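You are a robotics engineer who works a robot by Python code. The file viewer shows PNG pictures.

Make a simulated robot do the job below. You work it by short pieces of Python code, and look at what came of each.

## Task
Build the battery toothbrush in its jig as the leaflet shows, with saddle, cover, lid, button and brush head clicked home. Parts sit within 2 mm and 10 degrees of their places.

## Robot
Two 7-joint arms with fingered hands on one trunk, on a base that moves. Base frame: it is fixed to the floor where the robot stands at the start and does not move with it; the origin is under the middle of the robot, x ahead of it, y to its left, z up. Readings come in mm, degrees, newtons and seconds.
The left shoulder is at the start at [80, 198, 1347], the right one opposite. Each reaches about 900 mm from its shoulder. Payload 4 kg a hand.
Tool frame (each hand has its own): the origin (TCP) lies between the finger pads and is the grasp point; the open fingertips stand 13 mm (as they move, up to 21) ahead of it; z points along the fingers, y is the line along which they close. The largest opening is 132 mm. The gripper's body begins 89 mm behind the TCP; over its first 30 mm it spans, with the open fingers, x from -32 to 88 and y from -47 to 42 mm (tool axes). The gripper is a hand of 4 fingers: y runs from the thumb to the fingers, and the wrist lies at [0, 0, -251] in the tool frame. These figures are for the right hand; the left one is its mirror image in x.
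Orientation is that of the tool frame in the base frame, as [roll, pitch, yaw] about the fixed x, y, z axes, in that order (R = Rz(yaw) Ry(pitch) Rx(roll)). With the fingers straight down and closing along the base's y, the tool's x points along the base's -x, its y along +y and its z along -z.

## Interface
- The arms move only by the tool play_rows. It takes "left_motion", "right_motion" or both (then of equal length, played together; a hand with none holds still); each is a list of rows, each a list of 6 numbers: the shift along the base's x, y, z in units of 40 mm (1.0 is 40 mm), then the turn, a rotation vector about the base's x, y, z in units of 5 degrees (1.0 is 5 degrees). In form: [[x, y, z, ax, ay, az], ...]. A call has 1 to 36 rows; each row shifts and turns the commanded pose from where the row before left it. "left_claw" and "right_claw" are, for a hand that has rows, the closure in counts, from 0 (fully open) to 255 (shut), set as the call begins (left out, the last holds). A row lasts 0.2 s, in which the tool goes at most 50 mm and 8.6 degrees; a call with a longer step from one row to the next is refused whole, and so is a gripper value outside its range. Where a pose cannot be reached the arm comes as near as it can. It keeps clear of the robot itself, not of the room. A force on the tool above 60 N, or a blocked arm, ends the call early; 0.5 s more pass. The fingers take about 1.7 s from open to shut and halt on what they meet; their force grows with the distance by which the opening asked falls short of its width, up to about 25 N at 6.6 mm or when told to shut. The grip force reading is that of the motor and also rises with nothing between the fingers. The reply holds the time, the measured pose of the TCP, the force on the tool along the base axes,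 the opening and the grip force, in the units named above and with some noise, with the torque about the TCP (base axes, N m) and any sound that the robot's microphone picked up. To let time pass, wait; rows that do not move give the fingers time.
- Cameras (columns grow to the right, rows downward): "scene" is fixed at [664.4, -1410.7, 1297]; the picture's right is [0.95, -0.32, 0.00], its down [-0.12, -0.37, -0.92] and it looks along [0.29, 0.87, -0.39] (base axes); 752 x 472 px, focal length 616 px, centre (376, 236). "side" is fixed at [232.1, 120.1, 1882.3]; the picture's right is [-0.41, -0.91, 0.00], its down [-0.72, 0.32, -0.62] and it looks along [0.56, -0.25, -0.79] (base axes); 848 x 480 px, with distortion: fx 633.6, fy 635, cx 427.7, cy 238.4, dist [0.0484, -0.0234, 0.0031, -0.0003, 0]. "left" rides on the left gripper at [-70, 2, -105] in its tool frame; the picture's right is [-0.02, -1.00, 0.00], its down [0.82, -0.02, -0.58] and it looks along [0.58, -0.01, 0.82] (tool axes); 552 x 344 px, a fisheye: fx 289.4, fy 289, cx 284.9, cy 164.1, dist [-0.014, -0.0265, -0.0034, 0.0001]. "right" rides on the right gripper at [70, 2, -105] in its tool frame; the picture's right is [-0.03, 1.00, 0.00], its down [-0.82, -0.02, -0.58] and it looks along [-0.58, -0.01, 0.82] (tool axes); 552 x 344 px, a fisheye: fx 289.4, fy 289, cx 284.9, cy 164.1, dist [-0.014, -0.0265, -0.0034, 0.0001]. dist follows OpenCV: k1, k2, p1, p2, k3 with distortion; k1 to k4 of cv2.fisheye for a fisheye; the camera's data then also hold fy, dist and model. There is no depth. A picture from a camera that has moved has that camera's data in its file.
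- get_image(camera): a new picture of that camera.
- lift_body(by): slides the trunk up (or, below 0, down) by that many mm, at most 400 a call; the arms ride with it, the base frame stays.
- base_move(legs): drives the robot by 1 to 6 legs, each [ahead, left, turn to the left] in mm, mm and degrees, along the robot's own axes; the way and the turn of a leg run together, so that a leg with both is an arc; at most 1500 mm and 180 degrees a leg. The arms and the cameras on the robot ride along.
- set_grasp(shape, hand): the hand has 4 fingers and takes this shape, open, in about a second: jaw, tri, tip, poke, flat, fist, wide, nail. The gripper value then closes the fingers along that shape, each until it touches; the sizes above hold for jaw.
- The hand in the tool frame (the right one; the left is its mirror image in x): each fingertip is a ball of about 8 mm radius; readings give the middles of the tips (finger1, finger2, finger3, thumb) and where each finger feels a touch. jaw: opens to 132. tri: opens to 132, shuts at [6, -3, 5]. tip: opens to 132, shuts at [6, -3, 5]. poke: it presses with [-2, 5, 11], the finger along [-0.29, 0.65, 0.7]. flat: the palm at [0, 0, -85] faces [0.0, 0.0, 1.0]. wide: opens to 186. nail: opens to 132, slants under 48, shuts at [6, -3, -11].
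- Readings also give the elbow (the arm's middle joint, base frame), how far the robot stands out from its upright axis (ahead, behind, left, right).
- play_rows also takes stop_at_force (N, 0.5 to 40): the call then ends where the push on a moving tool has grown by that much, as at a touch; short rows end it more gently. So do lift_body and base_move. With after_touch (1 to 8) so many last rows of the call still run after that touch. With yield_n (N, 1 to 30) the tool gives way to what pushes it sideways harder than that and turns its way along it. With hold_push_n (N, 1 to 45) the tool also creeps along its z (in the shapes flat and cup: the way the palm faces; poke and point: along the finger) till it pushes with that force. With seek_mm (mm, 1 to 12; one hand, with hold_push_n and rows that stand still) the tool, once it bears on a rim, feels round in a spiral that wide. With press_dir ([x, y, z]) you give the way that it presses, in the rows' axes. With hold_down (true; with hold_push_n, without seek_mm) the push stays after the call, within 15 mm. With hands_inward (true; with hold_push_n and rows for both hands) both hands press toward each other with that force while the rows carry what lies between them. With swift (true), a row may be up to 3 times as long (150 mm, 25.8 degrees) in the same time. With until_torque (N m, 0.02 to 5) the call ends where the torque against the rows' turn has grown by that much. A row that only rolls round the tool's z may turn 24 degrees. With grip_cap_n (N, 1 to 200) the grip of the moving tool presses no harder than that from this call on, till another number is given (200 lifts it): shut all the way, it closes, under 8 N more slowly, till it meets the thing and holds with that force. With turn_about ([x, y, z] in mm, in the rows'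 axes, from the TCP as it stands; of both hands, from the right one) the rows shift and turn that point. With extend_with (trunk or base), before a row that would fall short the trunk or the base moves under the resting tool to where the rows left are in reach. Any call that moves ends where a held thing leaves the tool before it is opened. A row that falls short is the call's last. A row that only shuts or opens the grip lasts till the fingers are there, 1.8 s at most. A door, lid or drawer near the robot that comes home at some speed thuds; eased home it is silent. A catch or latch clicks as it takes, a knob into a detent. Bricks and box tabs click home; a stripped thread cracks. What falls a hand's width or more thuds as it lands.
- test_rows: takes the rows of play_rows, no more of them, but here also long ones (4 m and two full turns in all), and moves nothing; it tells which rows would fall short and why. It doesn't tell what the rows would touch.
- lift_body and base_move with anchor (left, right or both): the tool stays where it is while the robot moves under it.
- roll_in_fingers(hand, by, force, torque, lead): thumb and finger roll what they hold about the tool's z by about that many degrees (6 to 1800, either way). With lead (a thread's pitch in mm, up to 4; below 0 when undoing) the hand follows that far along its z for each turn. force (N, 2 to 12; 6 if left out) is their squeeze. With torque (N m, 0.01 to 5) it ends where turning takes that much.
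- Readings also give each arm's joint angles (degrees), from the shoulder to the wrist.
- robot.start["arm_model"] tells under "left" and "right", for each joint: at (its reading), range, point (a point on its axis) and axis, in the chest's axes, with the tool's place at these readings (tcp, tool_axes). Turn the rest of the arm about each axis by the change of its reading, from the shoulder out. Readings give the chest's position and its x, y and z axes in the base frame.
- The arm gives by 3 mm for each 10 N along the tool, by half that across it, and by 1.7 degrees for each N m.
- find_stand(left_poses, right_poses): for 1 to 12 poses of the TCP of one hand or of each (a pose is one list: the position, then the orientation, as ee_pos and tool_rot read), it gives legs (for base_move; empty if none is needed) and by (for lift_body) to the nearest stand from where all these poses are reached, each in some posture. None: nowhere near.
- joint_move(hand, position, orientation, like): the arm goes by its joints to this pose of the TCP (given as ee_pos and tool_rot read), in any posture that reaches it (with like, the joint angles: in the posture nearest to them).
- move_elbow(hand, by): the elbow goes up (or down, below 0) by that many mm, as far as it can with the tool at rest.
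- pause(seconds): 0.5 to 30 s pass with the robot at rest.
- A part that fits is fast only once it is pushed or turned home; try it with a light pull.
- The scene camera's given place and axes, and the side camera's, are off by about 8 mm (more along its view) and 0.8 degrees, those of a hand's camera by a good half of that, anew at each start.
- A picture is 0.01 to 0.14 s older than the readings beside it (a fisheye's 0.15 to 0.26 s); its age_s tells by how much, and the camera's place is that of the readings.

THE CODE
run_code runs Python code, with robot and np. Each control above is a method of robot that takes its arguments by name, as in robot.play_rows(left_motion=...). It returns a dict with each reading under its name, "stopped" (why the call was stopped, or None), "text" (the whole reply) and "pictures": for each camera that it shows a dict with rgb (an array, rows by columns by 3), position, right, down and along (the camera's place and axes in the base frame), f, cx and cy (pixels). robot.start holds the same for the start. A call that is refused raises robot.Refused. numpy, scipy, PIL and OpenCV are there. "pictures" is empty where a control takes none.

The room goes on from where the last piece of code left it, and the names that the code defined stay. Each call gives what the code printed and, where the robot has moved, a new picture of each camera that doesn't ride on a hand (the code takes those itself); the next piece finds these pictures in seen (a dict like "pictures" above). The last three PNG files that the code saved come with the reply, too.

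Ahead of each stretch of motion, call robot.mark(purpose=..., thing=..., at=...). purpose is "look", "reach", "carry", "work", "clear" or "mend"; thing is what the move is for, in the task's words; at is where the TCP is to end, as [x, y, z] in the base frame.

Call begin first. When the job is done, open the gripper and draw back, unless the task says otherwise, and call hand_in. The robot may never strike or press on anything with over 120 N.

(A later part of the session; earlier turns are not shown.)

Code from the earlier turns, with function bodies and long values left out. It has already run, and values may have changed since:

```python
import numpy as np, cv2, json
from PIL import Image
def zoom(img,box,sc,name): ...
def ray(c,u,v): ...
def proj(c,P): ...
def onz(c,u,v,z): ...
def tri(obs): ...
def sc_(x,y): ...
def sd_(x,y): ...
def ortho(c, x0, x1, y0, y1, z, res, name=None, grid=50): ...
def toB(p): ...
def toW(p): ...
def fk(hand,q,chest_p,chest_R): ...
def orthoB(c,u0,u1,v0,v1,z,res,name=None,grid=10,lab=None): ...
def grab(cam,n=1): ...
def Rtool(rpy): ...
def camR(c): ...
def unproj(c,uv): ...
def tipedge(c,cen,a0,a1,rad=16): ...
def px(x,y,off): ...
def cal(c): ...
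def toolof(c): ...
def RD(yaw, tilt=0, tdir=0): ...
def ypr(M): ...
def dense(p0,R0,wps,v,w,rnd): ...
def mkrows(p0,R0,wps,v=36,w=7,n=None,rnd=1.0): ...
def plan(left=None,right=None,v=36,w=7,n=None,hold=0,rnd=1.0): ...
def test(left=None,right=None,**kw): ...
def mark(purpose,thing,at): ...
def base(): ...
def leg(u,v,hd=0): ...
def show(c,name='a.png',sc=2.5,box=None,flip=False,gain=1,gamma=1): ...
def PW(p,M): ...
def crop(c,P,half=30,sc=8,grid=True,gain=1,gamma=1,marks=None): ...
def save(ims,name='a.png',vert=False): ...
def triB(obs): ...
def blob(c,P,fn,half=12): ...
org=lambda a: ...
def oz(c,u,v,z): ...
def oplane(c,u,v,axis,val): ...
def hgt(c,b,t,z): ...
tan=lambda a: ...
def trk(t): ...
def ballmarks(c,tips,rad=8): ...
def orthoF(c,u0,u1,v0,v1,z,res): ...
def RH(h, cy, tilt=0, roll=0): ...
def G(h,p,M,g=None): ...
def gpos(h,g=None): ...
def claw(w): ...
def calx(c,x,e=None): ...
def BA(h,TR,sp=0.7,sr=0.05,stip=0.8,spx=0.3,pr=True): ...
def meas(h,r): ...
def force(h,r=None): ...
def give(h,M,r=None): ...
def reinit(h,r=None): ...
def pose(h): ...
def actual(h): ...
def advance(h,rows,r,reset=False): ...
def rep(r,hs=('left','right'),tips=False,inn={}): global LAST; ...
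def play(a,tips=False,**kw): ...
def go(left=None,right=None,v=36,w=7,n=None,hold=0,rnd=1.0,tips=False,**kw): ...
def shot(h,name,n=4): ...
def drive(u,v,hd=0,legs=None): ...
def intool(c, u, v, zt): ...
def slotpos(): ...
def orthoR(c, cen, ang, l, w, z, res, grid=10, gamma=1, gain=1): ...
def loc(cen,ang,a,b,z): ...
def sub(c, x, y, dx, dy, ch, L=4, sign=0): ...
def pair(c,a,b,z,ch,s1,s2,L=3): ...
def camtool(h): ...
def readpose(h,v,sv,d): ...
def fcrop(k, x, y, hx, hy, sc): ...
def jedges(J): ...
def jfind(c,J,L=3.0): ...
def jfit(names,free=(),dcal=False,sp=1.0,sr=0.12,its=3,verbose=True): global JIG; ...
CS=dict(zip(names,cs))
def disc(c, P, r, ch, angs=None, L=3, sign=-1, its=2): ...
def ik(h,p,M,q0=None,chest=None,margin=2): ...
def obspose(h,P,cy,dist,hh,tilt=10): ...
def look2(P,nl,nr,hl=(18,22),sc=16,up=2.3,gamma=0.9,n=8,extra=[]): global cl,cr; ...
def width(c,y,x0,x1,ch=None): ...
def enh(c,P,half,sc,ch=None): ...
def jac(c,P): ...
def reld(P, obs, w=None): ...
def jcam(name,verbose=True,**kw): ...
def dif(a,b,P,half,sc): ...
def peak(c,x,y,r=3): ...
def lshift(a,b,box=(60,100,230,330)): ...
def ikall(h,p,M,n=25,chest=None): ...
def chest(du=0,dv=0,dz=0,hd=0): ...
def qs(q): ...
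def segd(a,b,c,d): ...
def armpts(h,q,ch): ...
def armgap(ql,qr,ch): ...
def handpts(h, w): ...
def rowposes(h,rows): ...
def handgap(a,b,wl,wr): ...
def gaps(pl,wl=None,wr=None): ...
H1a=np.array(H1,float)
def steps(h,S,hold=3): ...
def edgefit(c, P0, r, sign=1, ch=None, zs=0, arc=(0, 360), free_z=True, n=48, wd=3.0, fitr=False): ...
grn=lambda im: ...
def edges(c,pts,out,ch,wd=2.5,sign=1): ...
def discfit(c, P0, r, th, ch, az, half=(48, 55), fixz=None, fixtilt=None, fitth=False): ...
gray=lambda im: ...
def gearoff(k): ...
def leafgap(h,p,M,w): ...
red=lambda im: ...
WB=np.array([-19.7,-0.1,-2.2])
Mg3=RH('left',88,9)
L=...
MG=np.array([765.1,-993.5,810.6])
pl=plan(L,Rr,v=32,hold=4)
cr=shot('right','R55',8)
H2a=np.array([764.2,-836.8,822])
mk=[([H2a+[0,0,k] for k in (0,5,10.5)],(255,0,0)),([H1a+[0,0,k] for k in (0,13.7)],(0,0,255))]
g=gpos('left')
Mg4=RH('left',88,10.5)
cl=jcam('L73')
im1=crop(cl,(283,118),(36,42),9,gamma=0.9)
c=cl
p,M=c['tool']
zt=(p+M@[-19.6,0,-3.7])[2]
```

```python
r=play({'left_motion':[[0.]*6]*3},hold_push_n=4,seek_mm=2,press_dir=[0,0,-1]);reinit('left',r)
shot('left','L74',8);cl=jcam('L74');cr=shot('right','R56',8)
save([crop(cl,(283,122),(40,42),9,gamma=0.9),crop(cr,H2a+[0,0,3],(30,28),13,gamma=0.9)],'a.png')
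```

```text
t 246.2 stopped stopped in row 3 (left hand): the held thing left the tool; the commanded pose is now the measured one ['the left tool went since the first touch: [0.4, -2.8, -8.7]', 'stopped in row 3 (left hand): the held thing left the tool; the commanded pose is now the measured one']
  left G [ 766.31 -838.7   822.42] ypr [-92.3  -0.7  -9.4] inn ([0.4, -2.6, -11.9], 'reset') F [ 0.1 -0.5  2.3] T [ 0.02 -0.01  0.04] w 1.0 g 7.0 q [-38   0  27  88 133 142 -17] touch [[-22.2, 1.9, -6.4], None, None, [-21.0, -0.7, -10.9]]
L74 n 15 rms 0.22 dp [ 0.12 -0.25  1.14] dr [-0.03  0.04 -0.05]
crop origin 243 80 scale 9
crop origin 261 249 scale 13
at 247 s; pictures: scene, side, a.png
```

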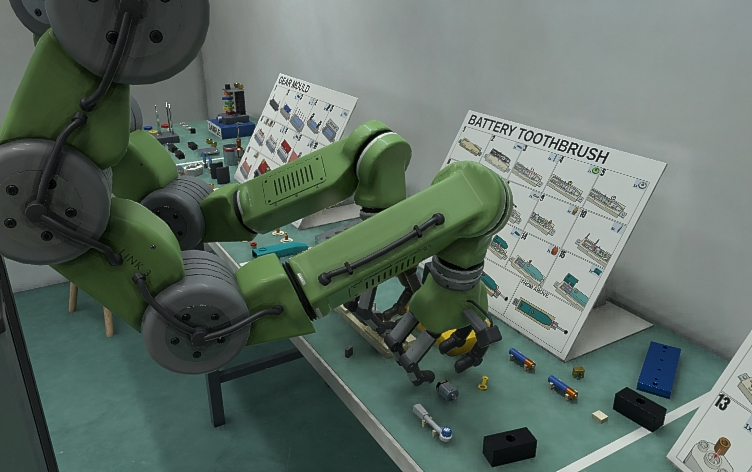

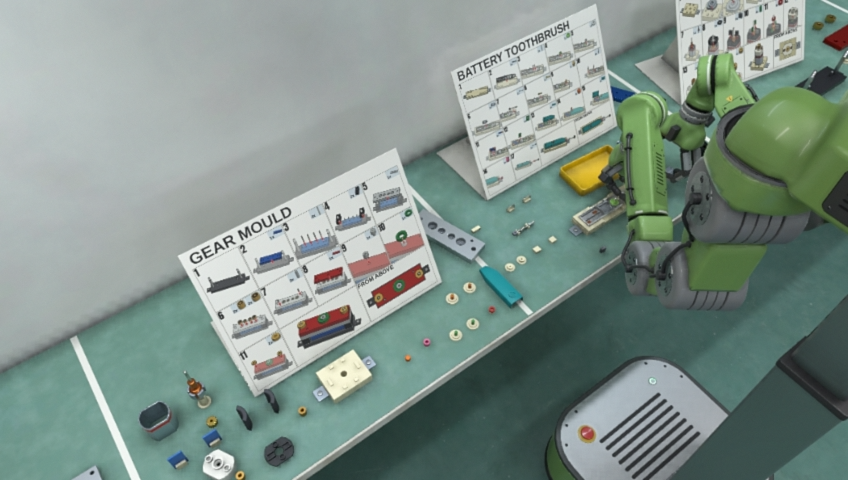

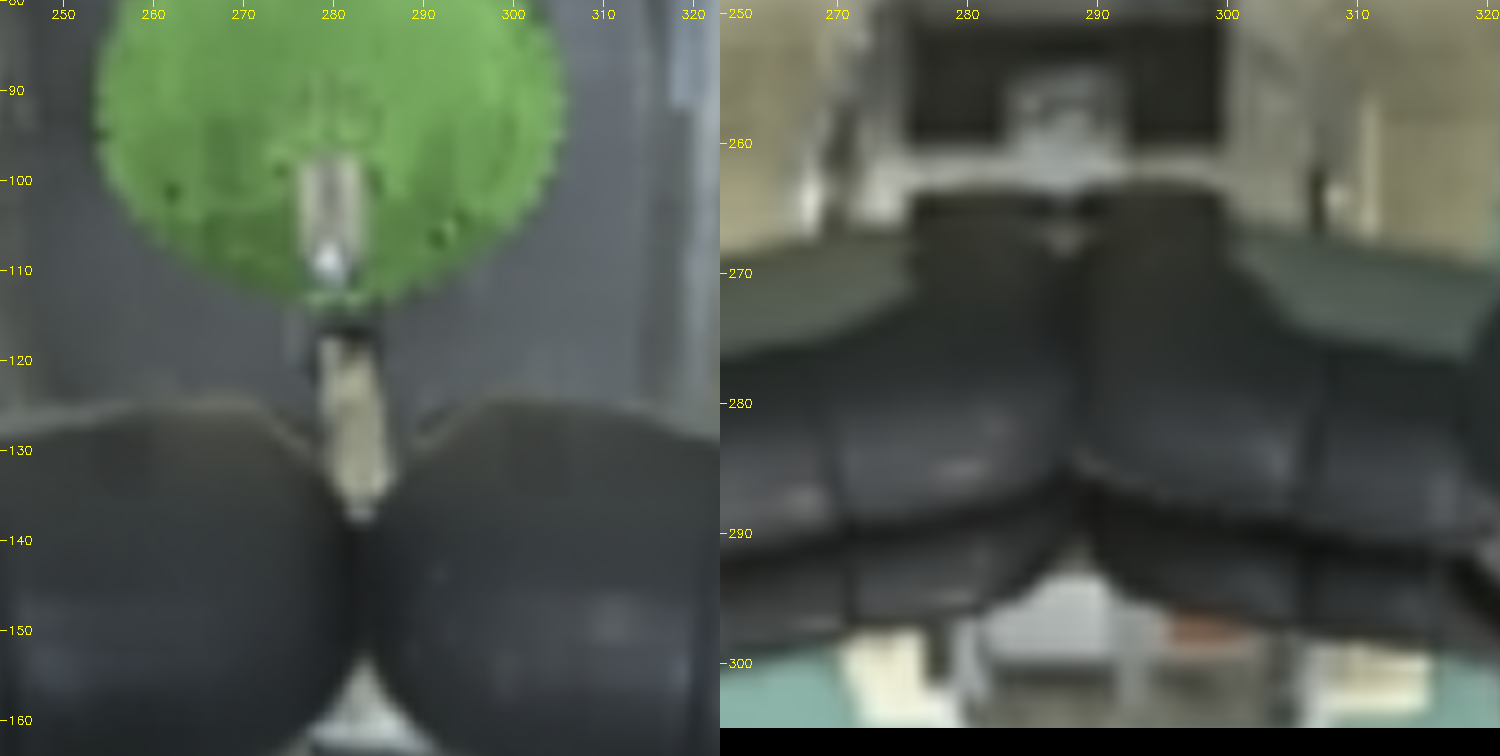

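```python
show(cl,'a.png',3);show(cr,'b.png',3)
sc=grab('scene',8);sd=grab('side',8)
save([crop(sc,H2a,(90,60),5),crop(sd,H2a,(90,60),5)],'c.png',vert=True)
print(r['text'])
```

```text
crop origin 289 261 scale 5
crop origin 529 136 scale 5
time: 246.2
left_ee_pos: [926.4, -680.8, 823.1]
left_tool_rot: [179.7, -9.5, -80.3]
left_ft_force: [-1.5, -0.4, 0.1]
left_mean force: [0.19, -0.43, 2.27]
left_ft_torque: [0.02, -0.01, 0.04]
left_width: 1.0
left_grip_force: 7.0
left_shape: nail
left_fingertips: [[-18.0, 8.0, -12.9], [18.5, 5.1, -11.1], [17.4, -6.3, -10.9], [-19.1, -6.9, -12.6]]
left_touch: [[-22.2, 1.9, -6.4], -, -, [-21.0, -0.7, -10.9]]
left_joint angles: [-37.5, -0.5, 27.4, 88.4, 133.4, 141.5, -17.0]
left_elbow: [657.7, -517.2, 975.9]
right_ee_pos: [950.6, -794.6, 826.2]
right_tool_rot: [180.0, 12.2, -79.7]
right_ft_force: [0.5, -0.7, 0.4]
right_mean force: [-0.01, 0.04, 0.1]
right_ft_torque: [-0.03, 0.04, -0.01]
right_width: 32.2
right_grip_force: 0.0
right_shape: nail
right_fingertips: [[18.2, 24.1, -10.6], [-18.2, 23.7, -10.8], [-18.0, -24.0, -11.0], [18.6, -23.6, -11.3]]
right_joint angles: [10.3, -31.3, 56.6, 85.6, 133.3, 147.2, -63.1]
right_elbow: [661.3, -852.6, 995.7]
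left joints allow a turn about the tool's z of: [160.0, -190.0]
the left tool went since the first touch: [0.4, -2.8, -8.7]
trunk travel left (down, up): [-686.0, 154.0]
robot x, y, heading: [524.3, -676.7, 12.2]
stands out: [466.0, 275.0, 292.0, 322.0]
chest position: [525.7, -680.1, 1277.5]
chest axes: [[0.9772, 0.2122, -0.0013], [-0.2122, 0.9772, 0.0008], [0.0014, -0.0005, 1.0]]
stopped in row 3 (left hand): the held thing left the tool; the commanded pose is now the measured one
at 247 s; pictures: a.png, b.png, c.png
```

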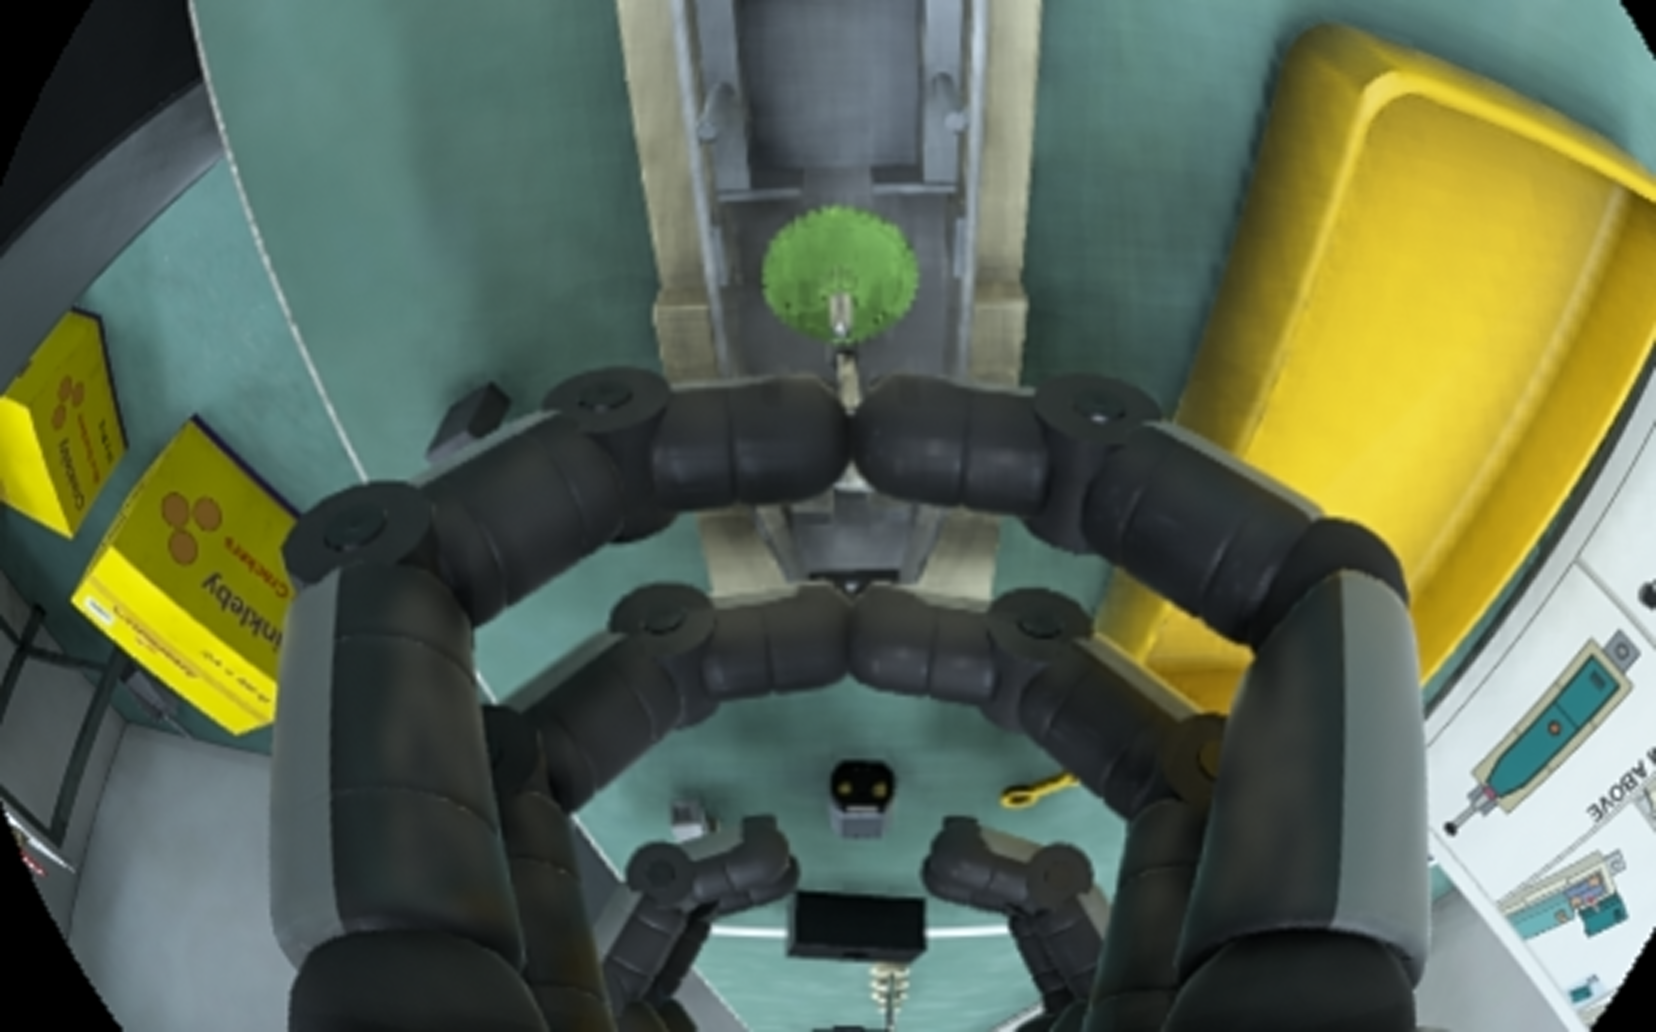

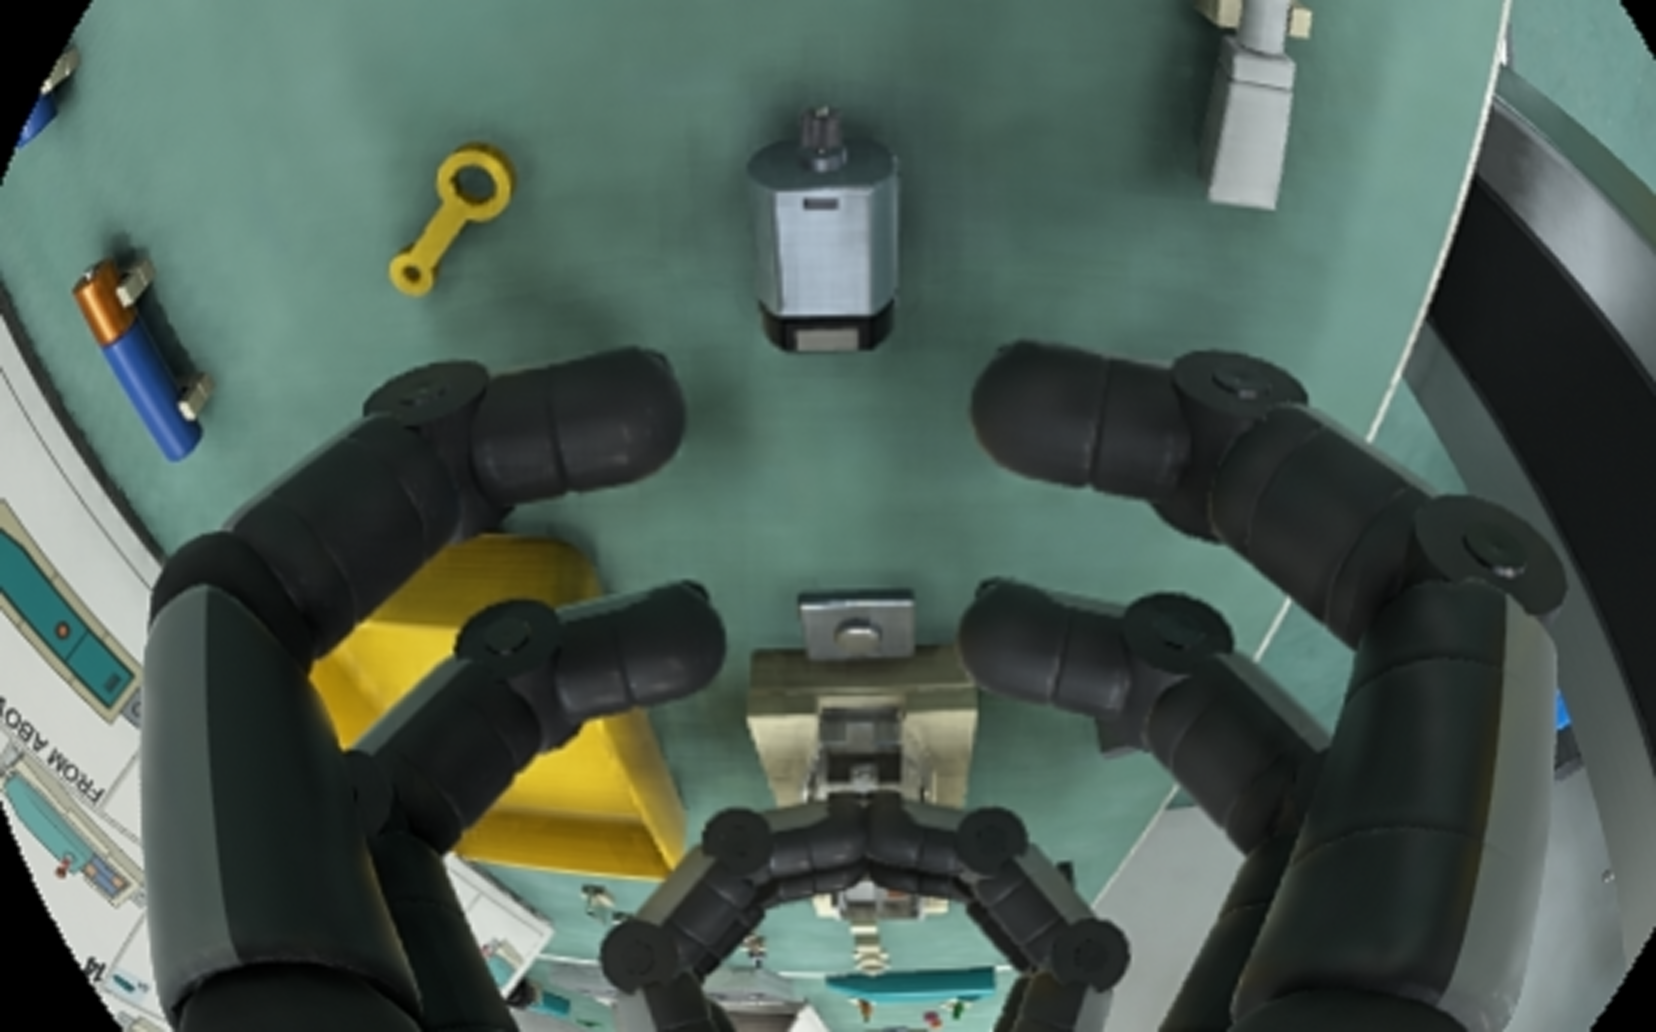

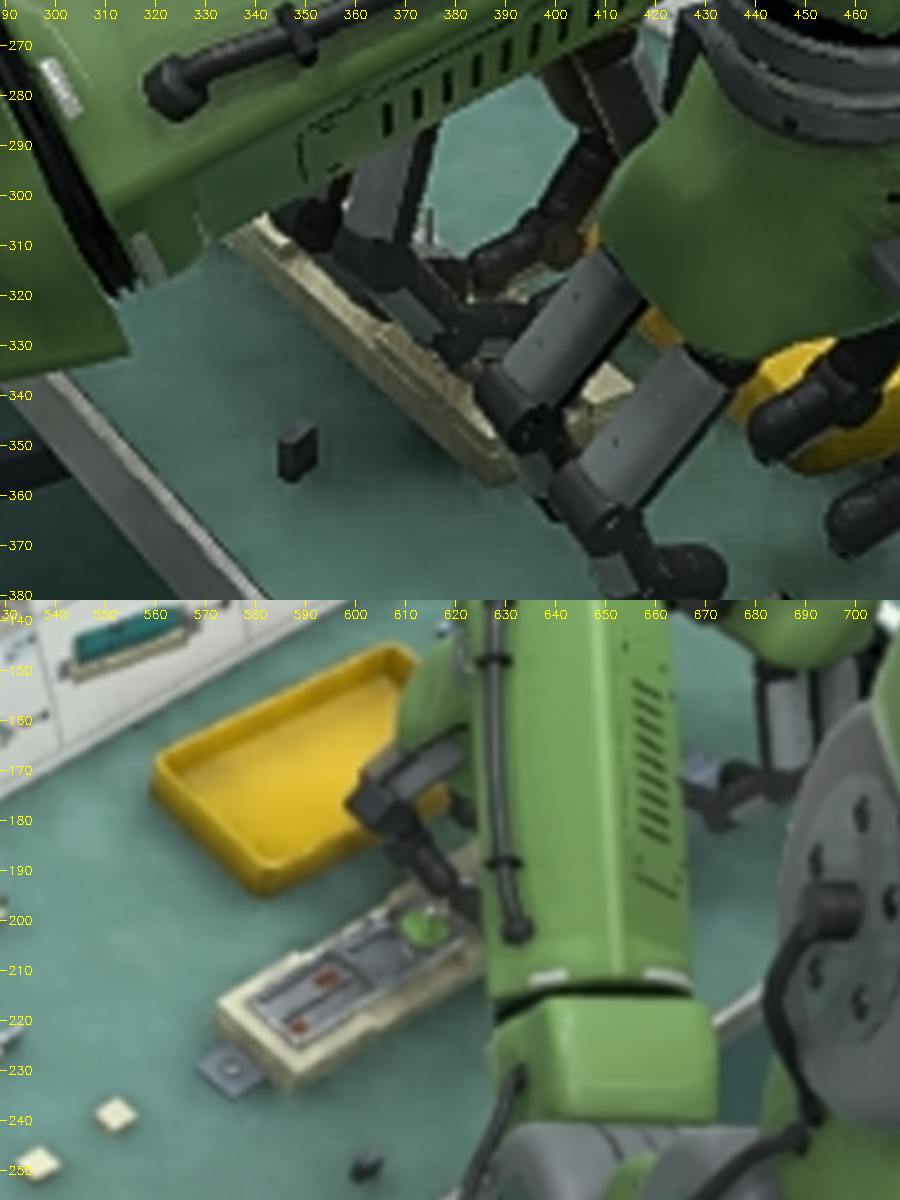

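```python
c=cl
print(oz(c,283,163,821).round(1),oz(c,283,163,826).round(1),oz(c,283,155,821).round(1))
c63=CS['L63'];print('L63 notch',oz(c63,868/3,535/3,820).round(1),oz(c63,868/3,560/3,820).round(1))
save([crop(cl,(283,160),(50,45),9,gamma=0.6),crop(CS['L73'],(283,150),(50,45),9,gamma=0.6)],'a.png')
Image.fromarray(sd['rgb']).resize((1696,960),Image.BICUBIC).save('b.png');Image.fromarray(sc['rgb']).resize((1504,944),Image.BICUBIC).save('c.png')
```

```text
[ 765.3 -860.4  821. ] [ 765.5 -855.4  826. ] [ 765.4 -855.4  821. ]
L63 notch [ 764.8 -861.2  820. ] [ 764.8 -867.6  820. ]
crop origin 233 115 scale 9
crop origin 233 105 scale 9
at 247 s; pictures: a.png, b.png, c.png
```

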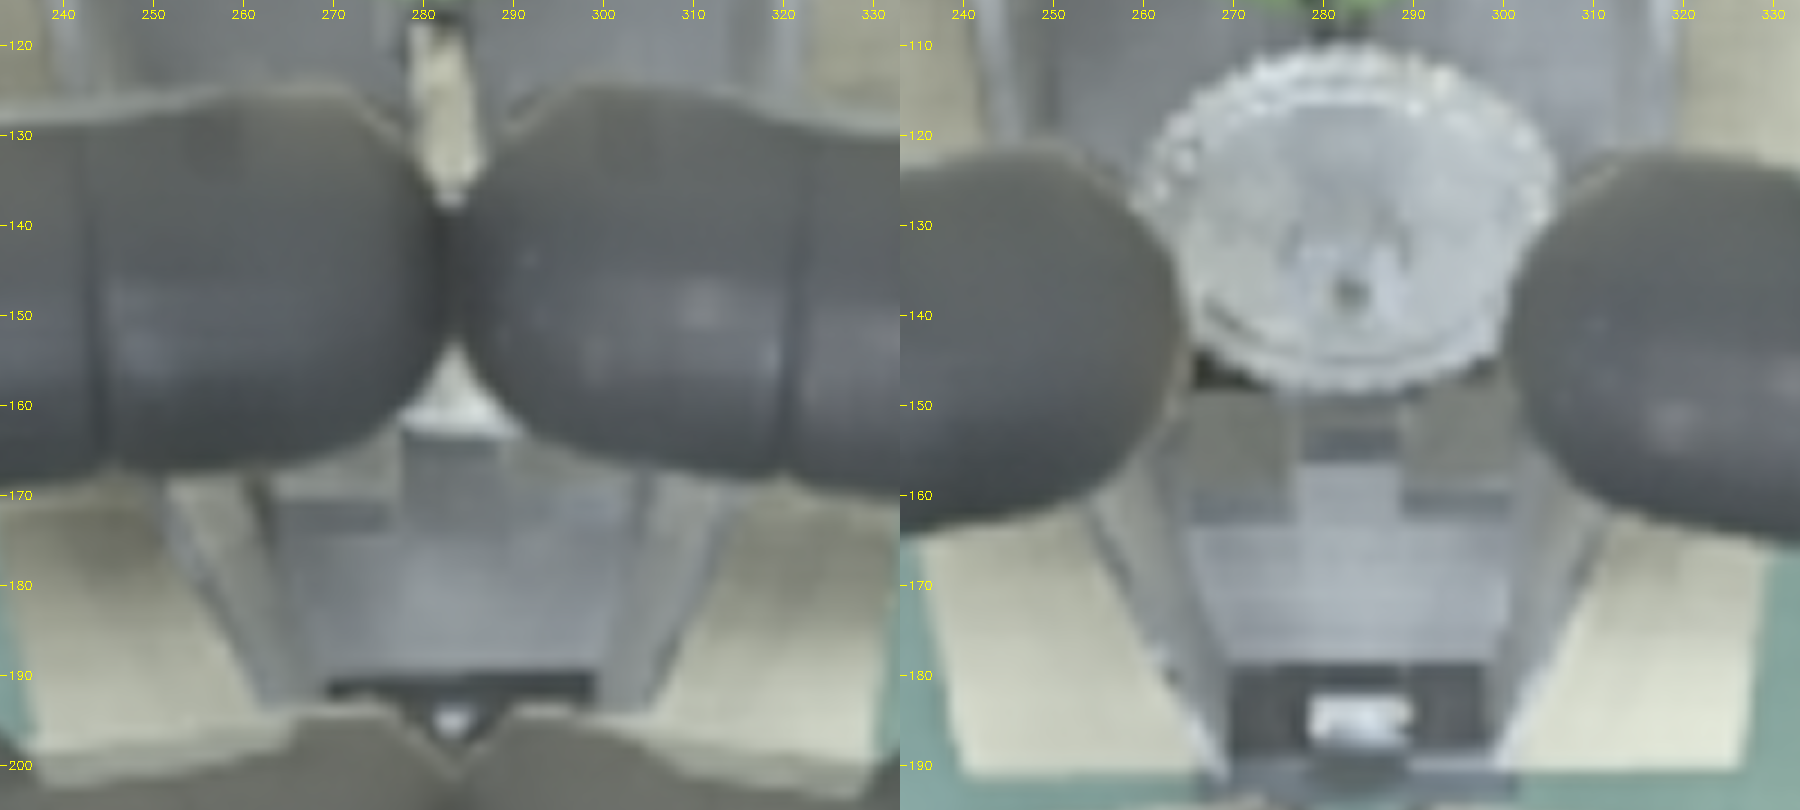

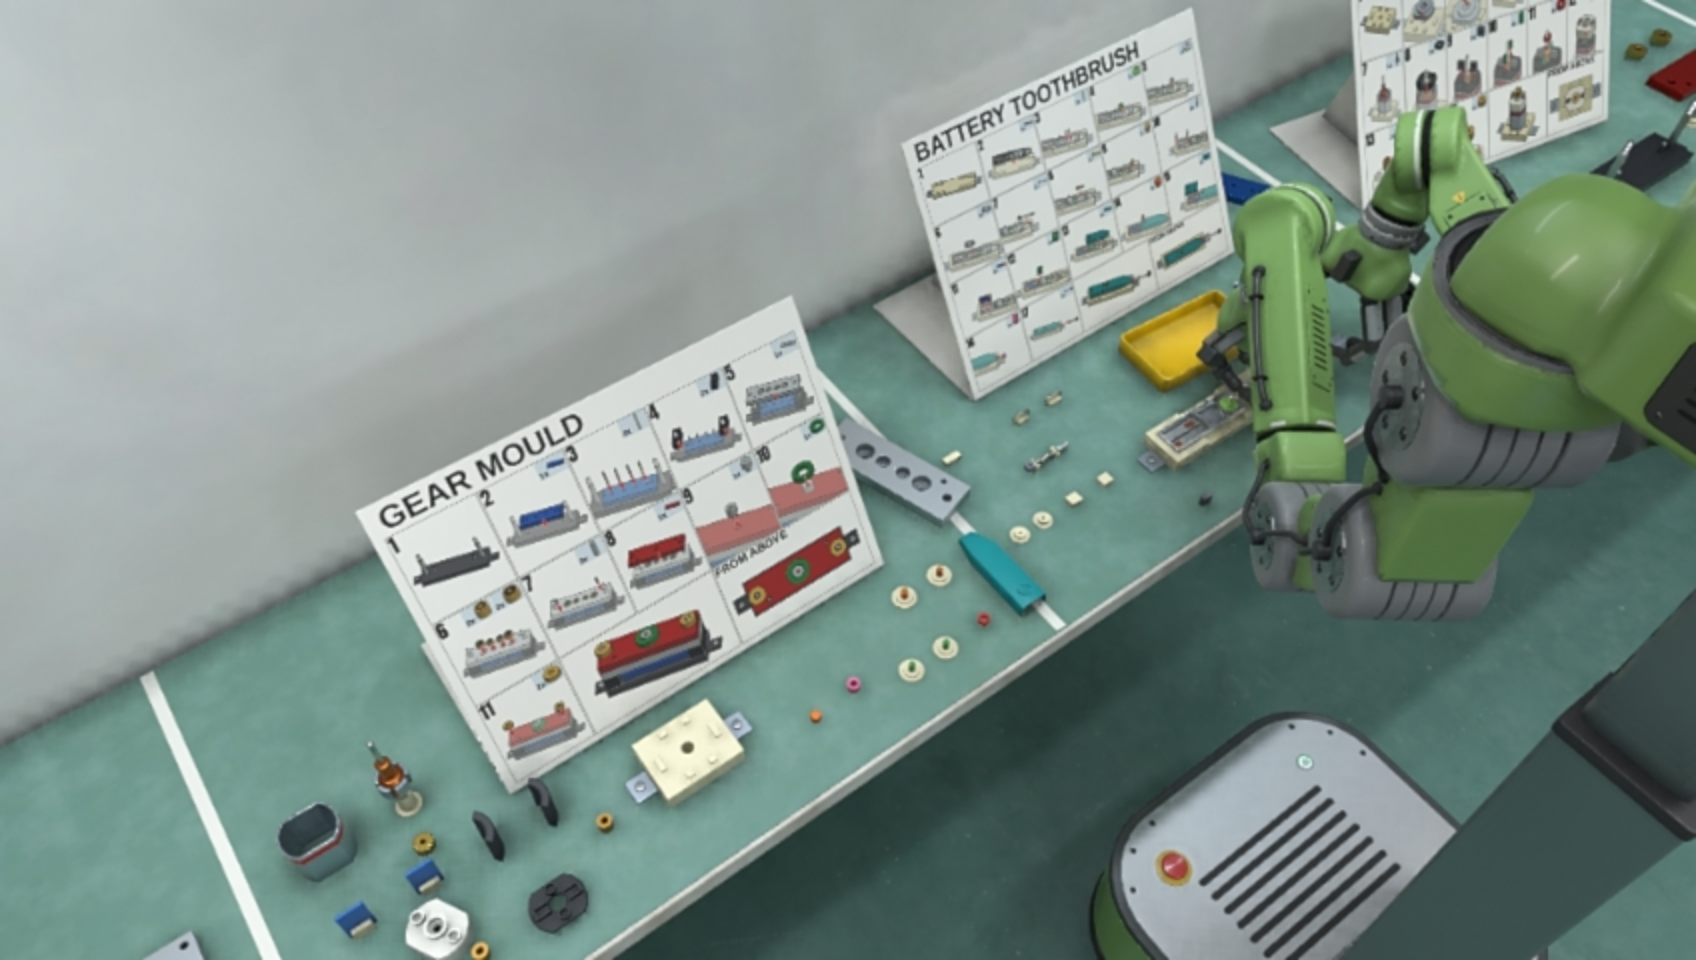

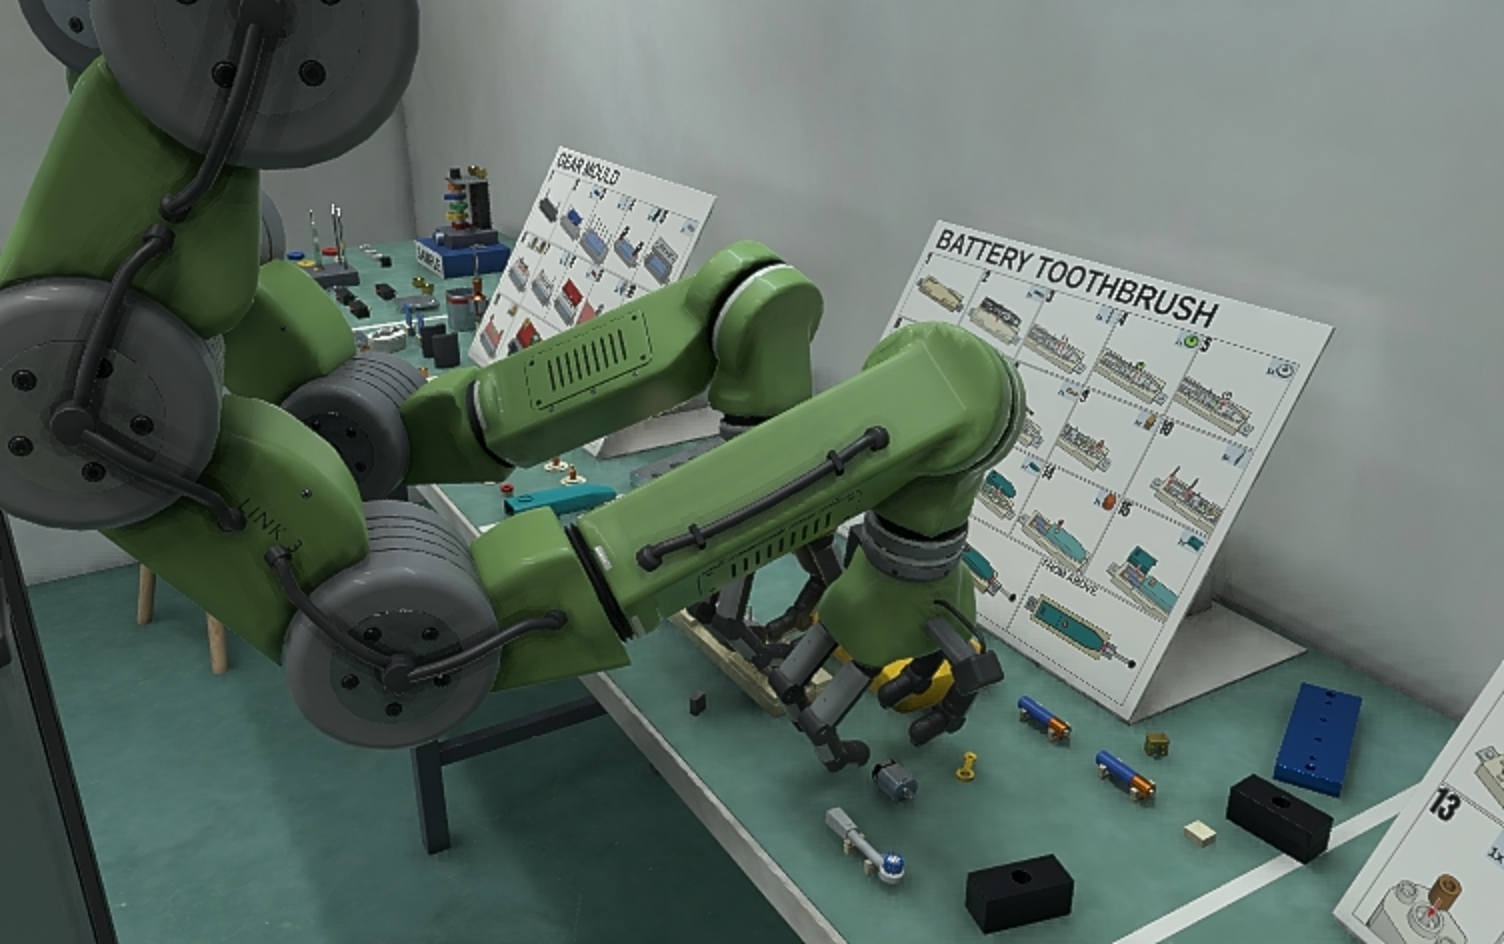

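```python
g=gpos('left')
L=[G('left',g+[0,0,4],Mg3),G('left',g+[-0.5,0,14],Mg3),G('left',[765,-851,846],Mg3)]
pl=plan(L,v=10,hold=3);pl['left_motion']=[[0.]*6]*1+pl['left_motion']
print(gaps(pl,24))
mark('mend','white gear',L[-1][0]);r=play(pl,left_claw=claw(22))
shot('left','L75',10);cl=jcam('L75');cr=shot('right','R57',10)
P=np.array([765,-848,820.])
save([crop(cl,P,(44,48),9,gamma=0.9),crop(cr,P,(30,28),15,gamma=0.9)],'a.png')
```

```text
[63, 63, 62, 59, 55, 53, 53, 53, 53]
t 249.5 stopped None []
  left G [ 765.63 -851.69  845.91] ypr [-91.9  -0.4  -9.1] inn [1.2, -1.3, -0.1] F [-0.3 -0.2  0. ] T [0.03 0.03 0.01] w 20.7 g 0.1 q [-39   0  31  87 128 147 -19] touch None
L75 n 31 rms 0.26 dp [0.35 0.72 1.23] dr [ 0.04 -0.08 -0.06]
crop origin 238 41 scale 9
crop origin 260 238 scale 15
at 250 s; pictures: scene, side, a.png
```

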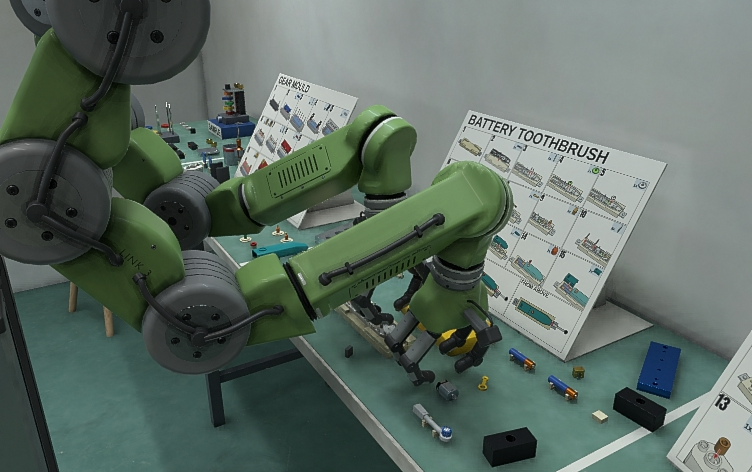

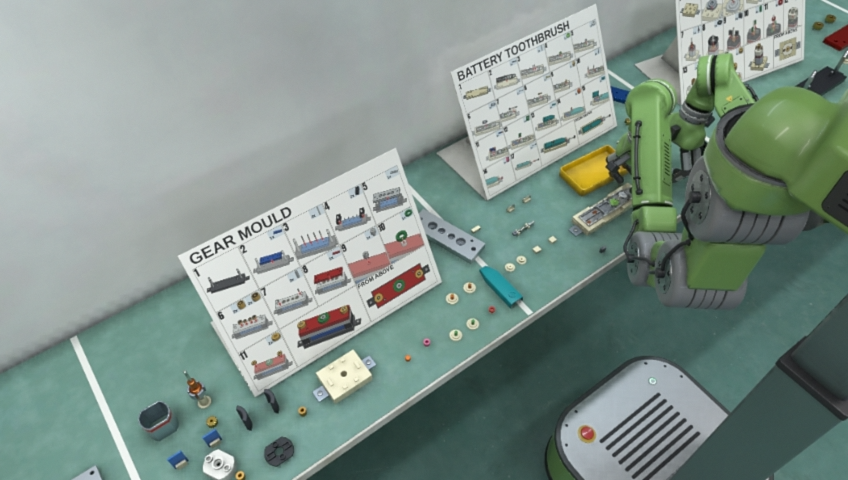

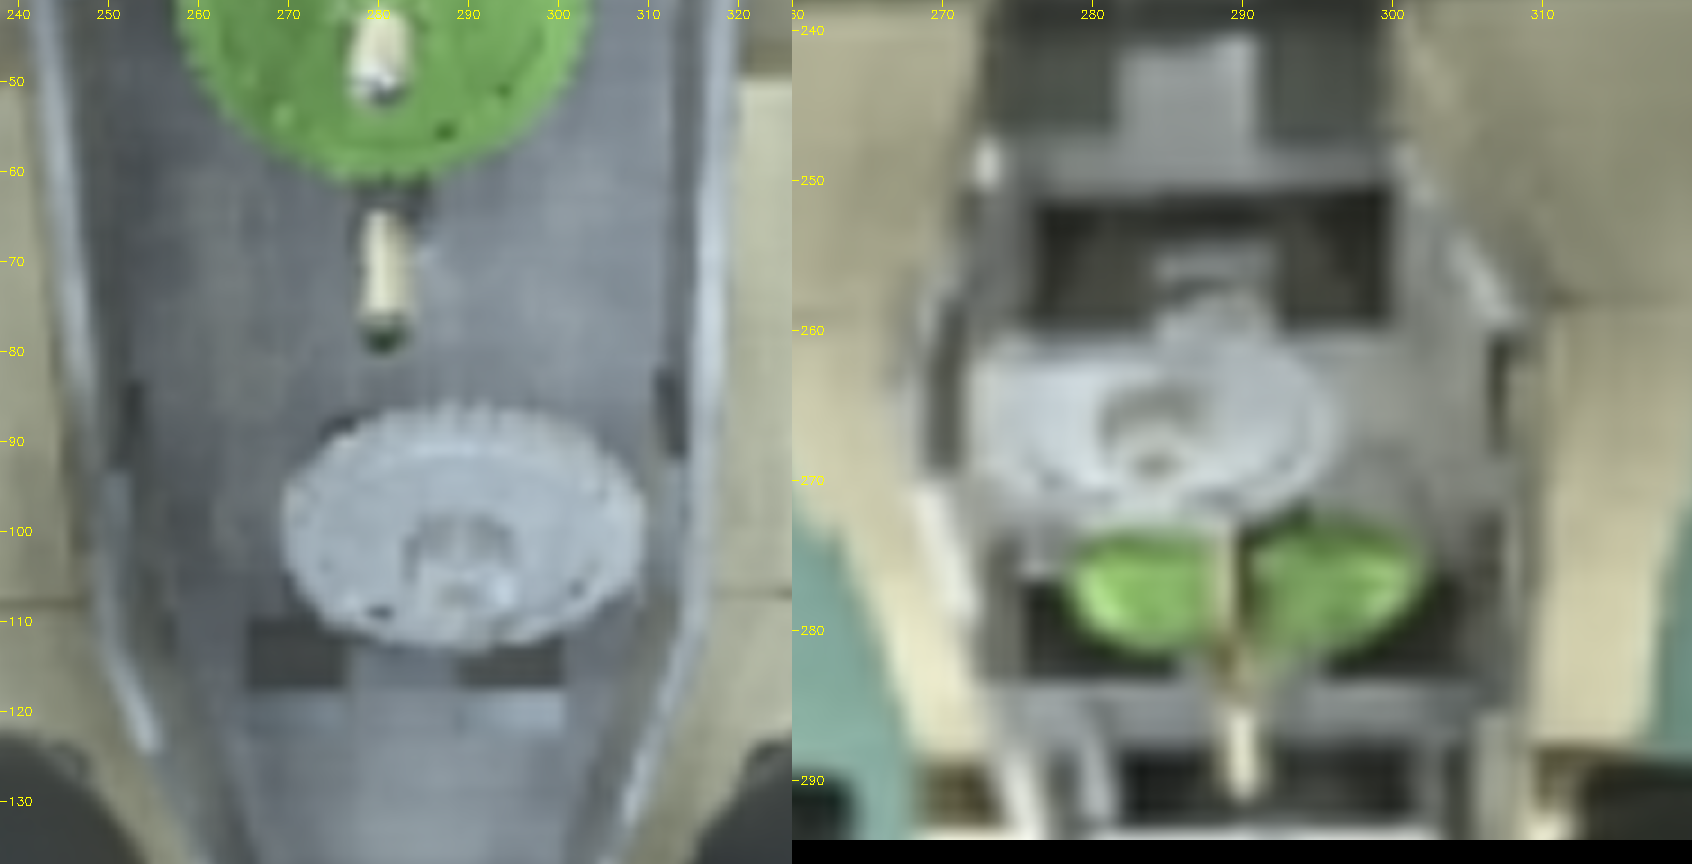

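```python
cr=jcam('R57')
print('front pin top',triB([(cl,280.6,78.3),(cr,289.7,283.5)]),'rear top',triB([(cl,280.2,50.5),(cr,290,290.5)]))
print('bore',triB([(cl,289,107),(cr,284.1,269)]))
print('disc',triB([(cl,289.5,100.8),(cr,284,267)]))
for z in (820,822,824):
    print(z,'L: far',oz(cl,289.5,113.2,z).round(1),'near top',oz(cl,289.5,88.5,z).round(1),'l',oz(cl,269.4,100,z).round(1),'r',oz(cl,309.7,100,z).round(1),'| R far',oz(cr,284.5,273.3,z).round(1),'r',oz(cr,296.3,267,z).round(1))
save([orthoR(cl,[764.6,-850],0,(-26,26),(-34,30),822,0.06,grid=5),orthoR(CS['L63'],[764.6,-850],0,(-26,26),(-34,30),822,0.06,grid=5)],'a.png',vert=True)
save([crop(CS['R54'],np.array([765,-858,820.]),(45,30),14)],'b.png')
```

```text
R57 n 61 rms 0.21 dp [ 0.07  0.77 -0.67] dr [-0.06  0.06  0.15]
front pin top (array([ 764.94, -836.89,  830.22]), [0.05, 0.05]) rear top (array([ 765.17, -823.49,  832.06]), [0.05, 0.05])
bore (array([ 768.34, -855.08,  824.56]), [0.13, 0.13])
disc (array([ 768.56, -853.16,  822.13]), [0.07, 0.07])
820 L: far [ 768.4 -861.7  820. ] near top [ 768.6 -847.7  820. ] l [ 758.9 -853.8  820. ] r [ 778.1 -854.1  820. ] | R far [ 769.2 -833.8  820. ] r [ 759.4 -847.2  820. ]
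822 L: far [ 768.4 -860.4  822. ] near top [ 768.6 -846.5  822. ] l [ 759.1 -852.6  822. ] r [ 778.  -852.9  822. ] | R far [ 769.  -839.1  822. ] r [ 759.4 -852.2  822. ]
824 L: far [ 768.4 -859.   824. ] near top [ 768.6 -845.4  824. ] l [ 759.2 -851.4  824. ] r [ 777.8 -851.6  824. ] | R far [ 768.7 -844.3  824. ] r [ 759.4 -857.1  824. ]
crop origin 202 133 scale 14
at 250 s; pictures: a.png, b.png
```

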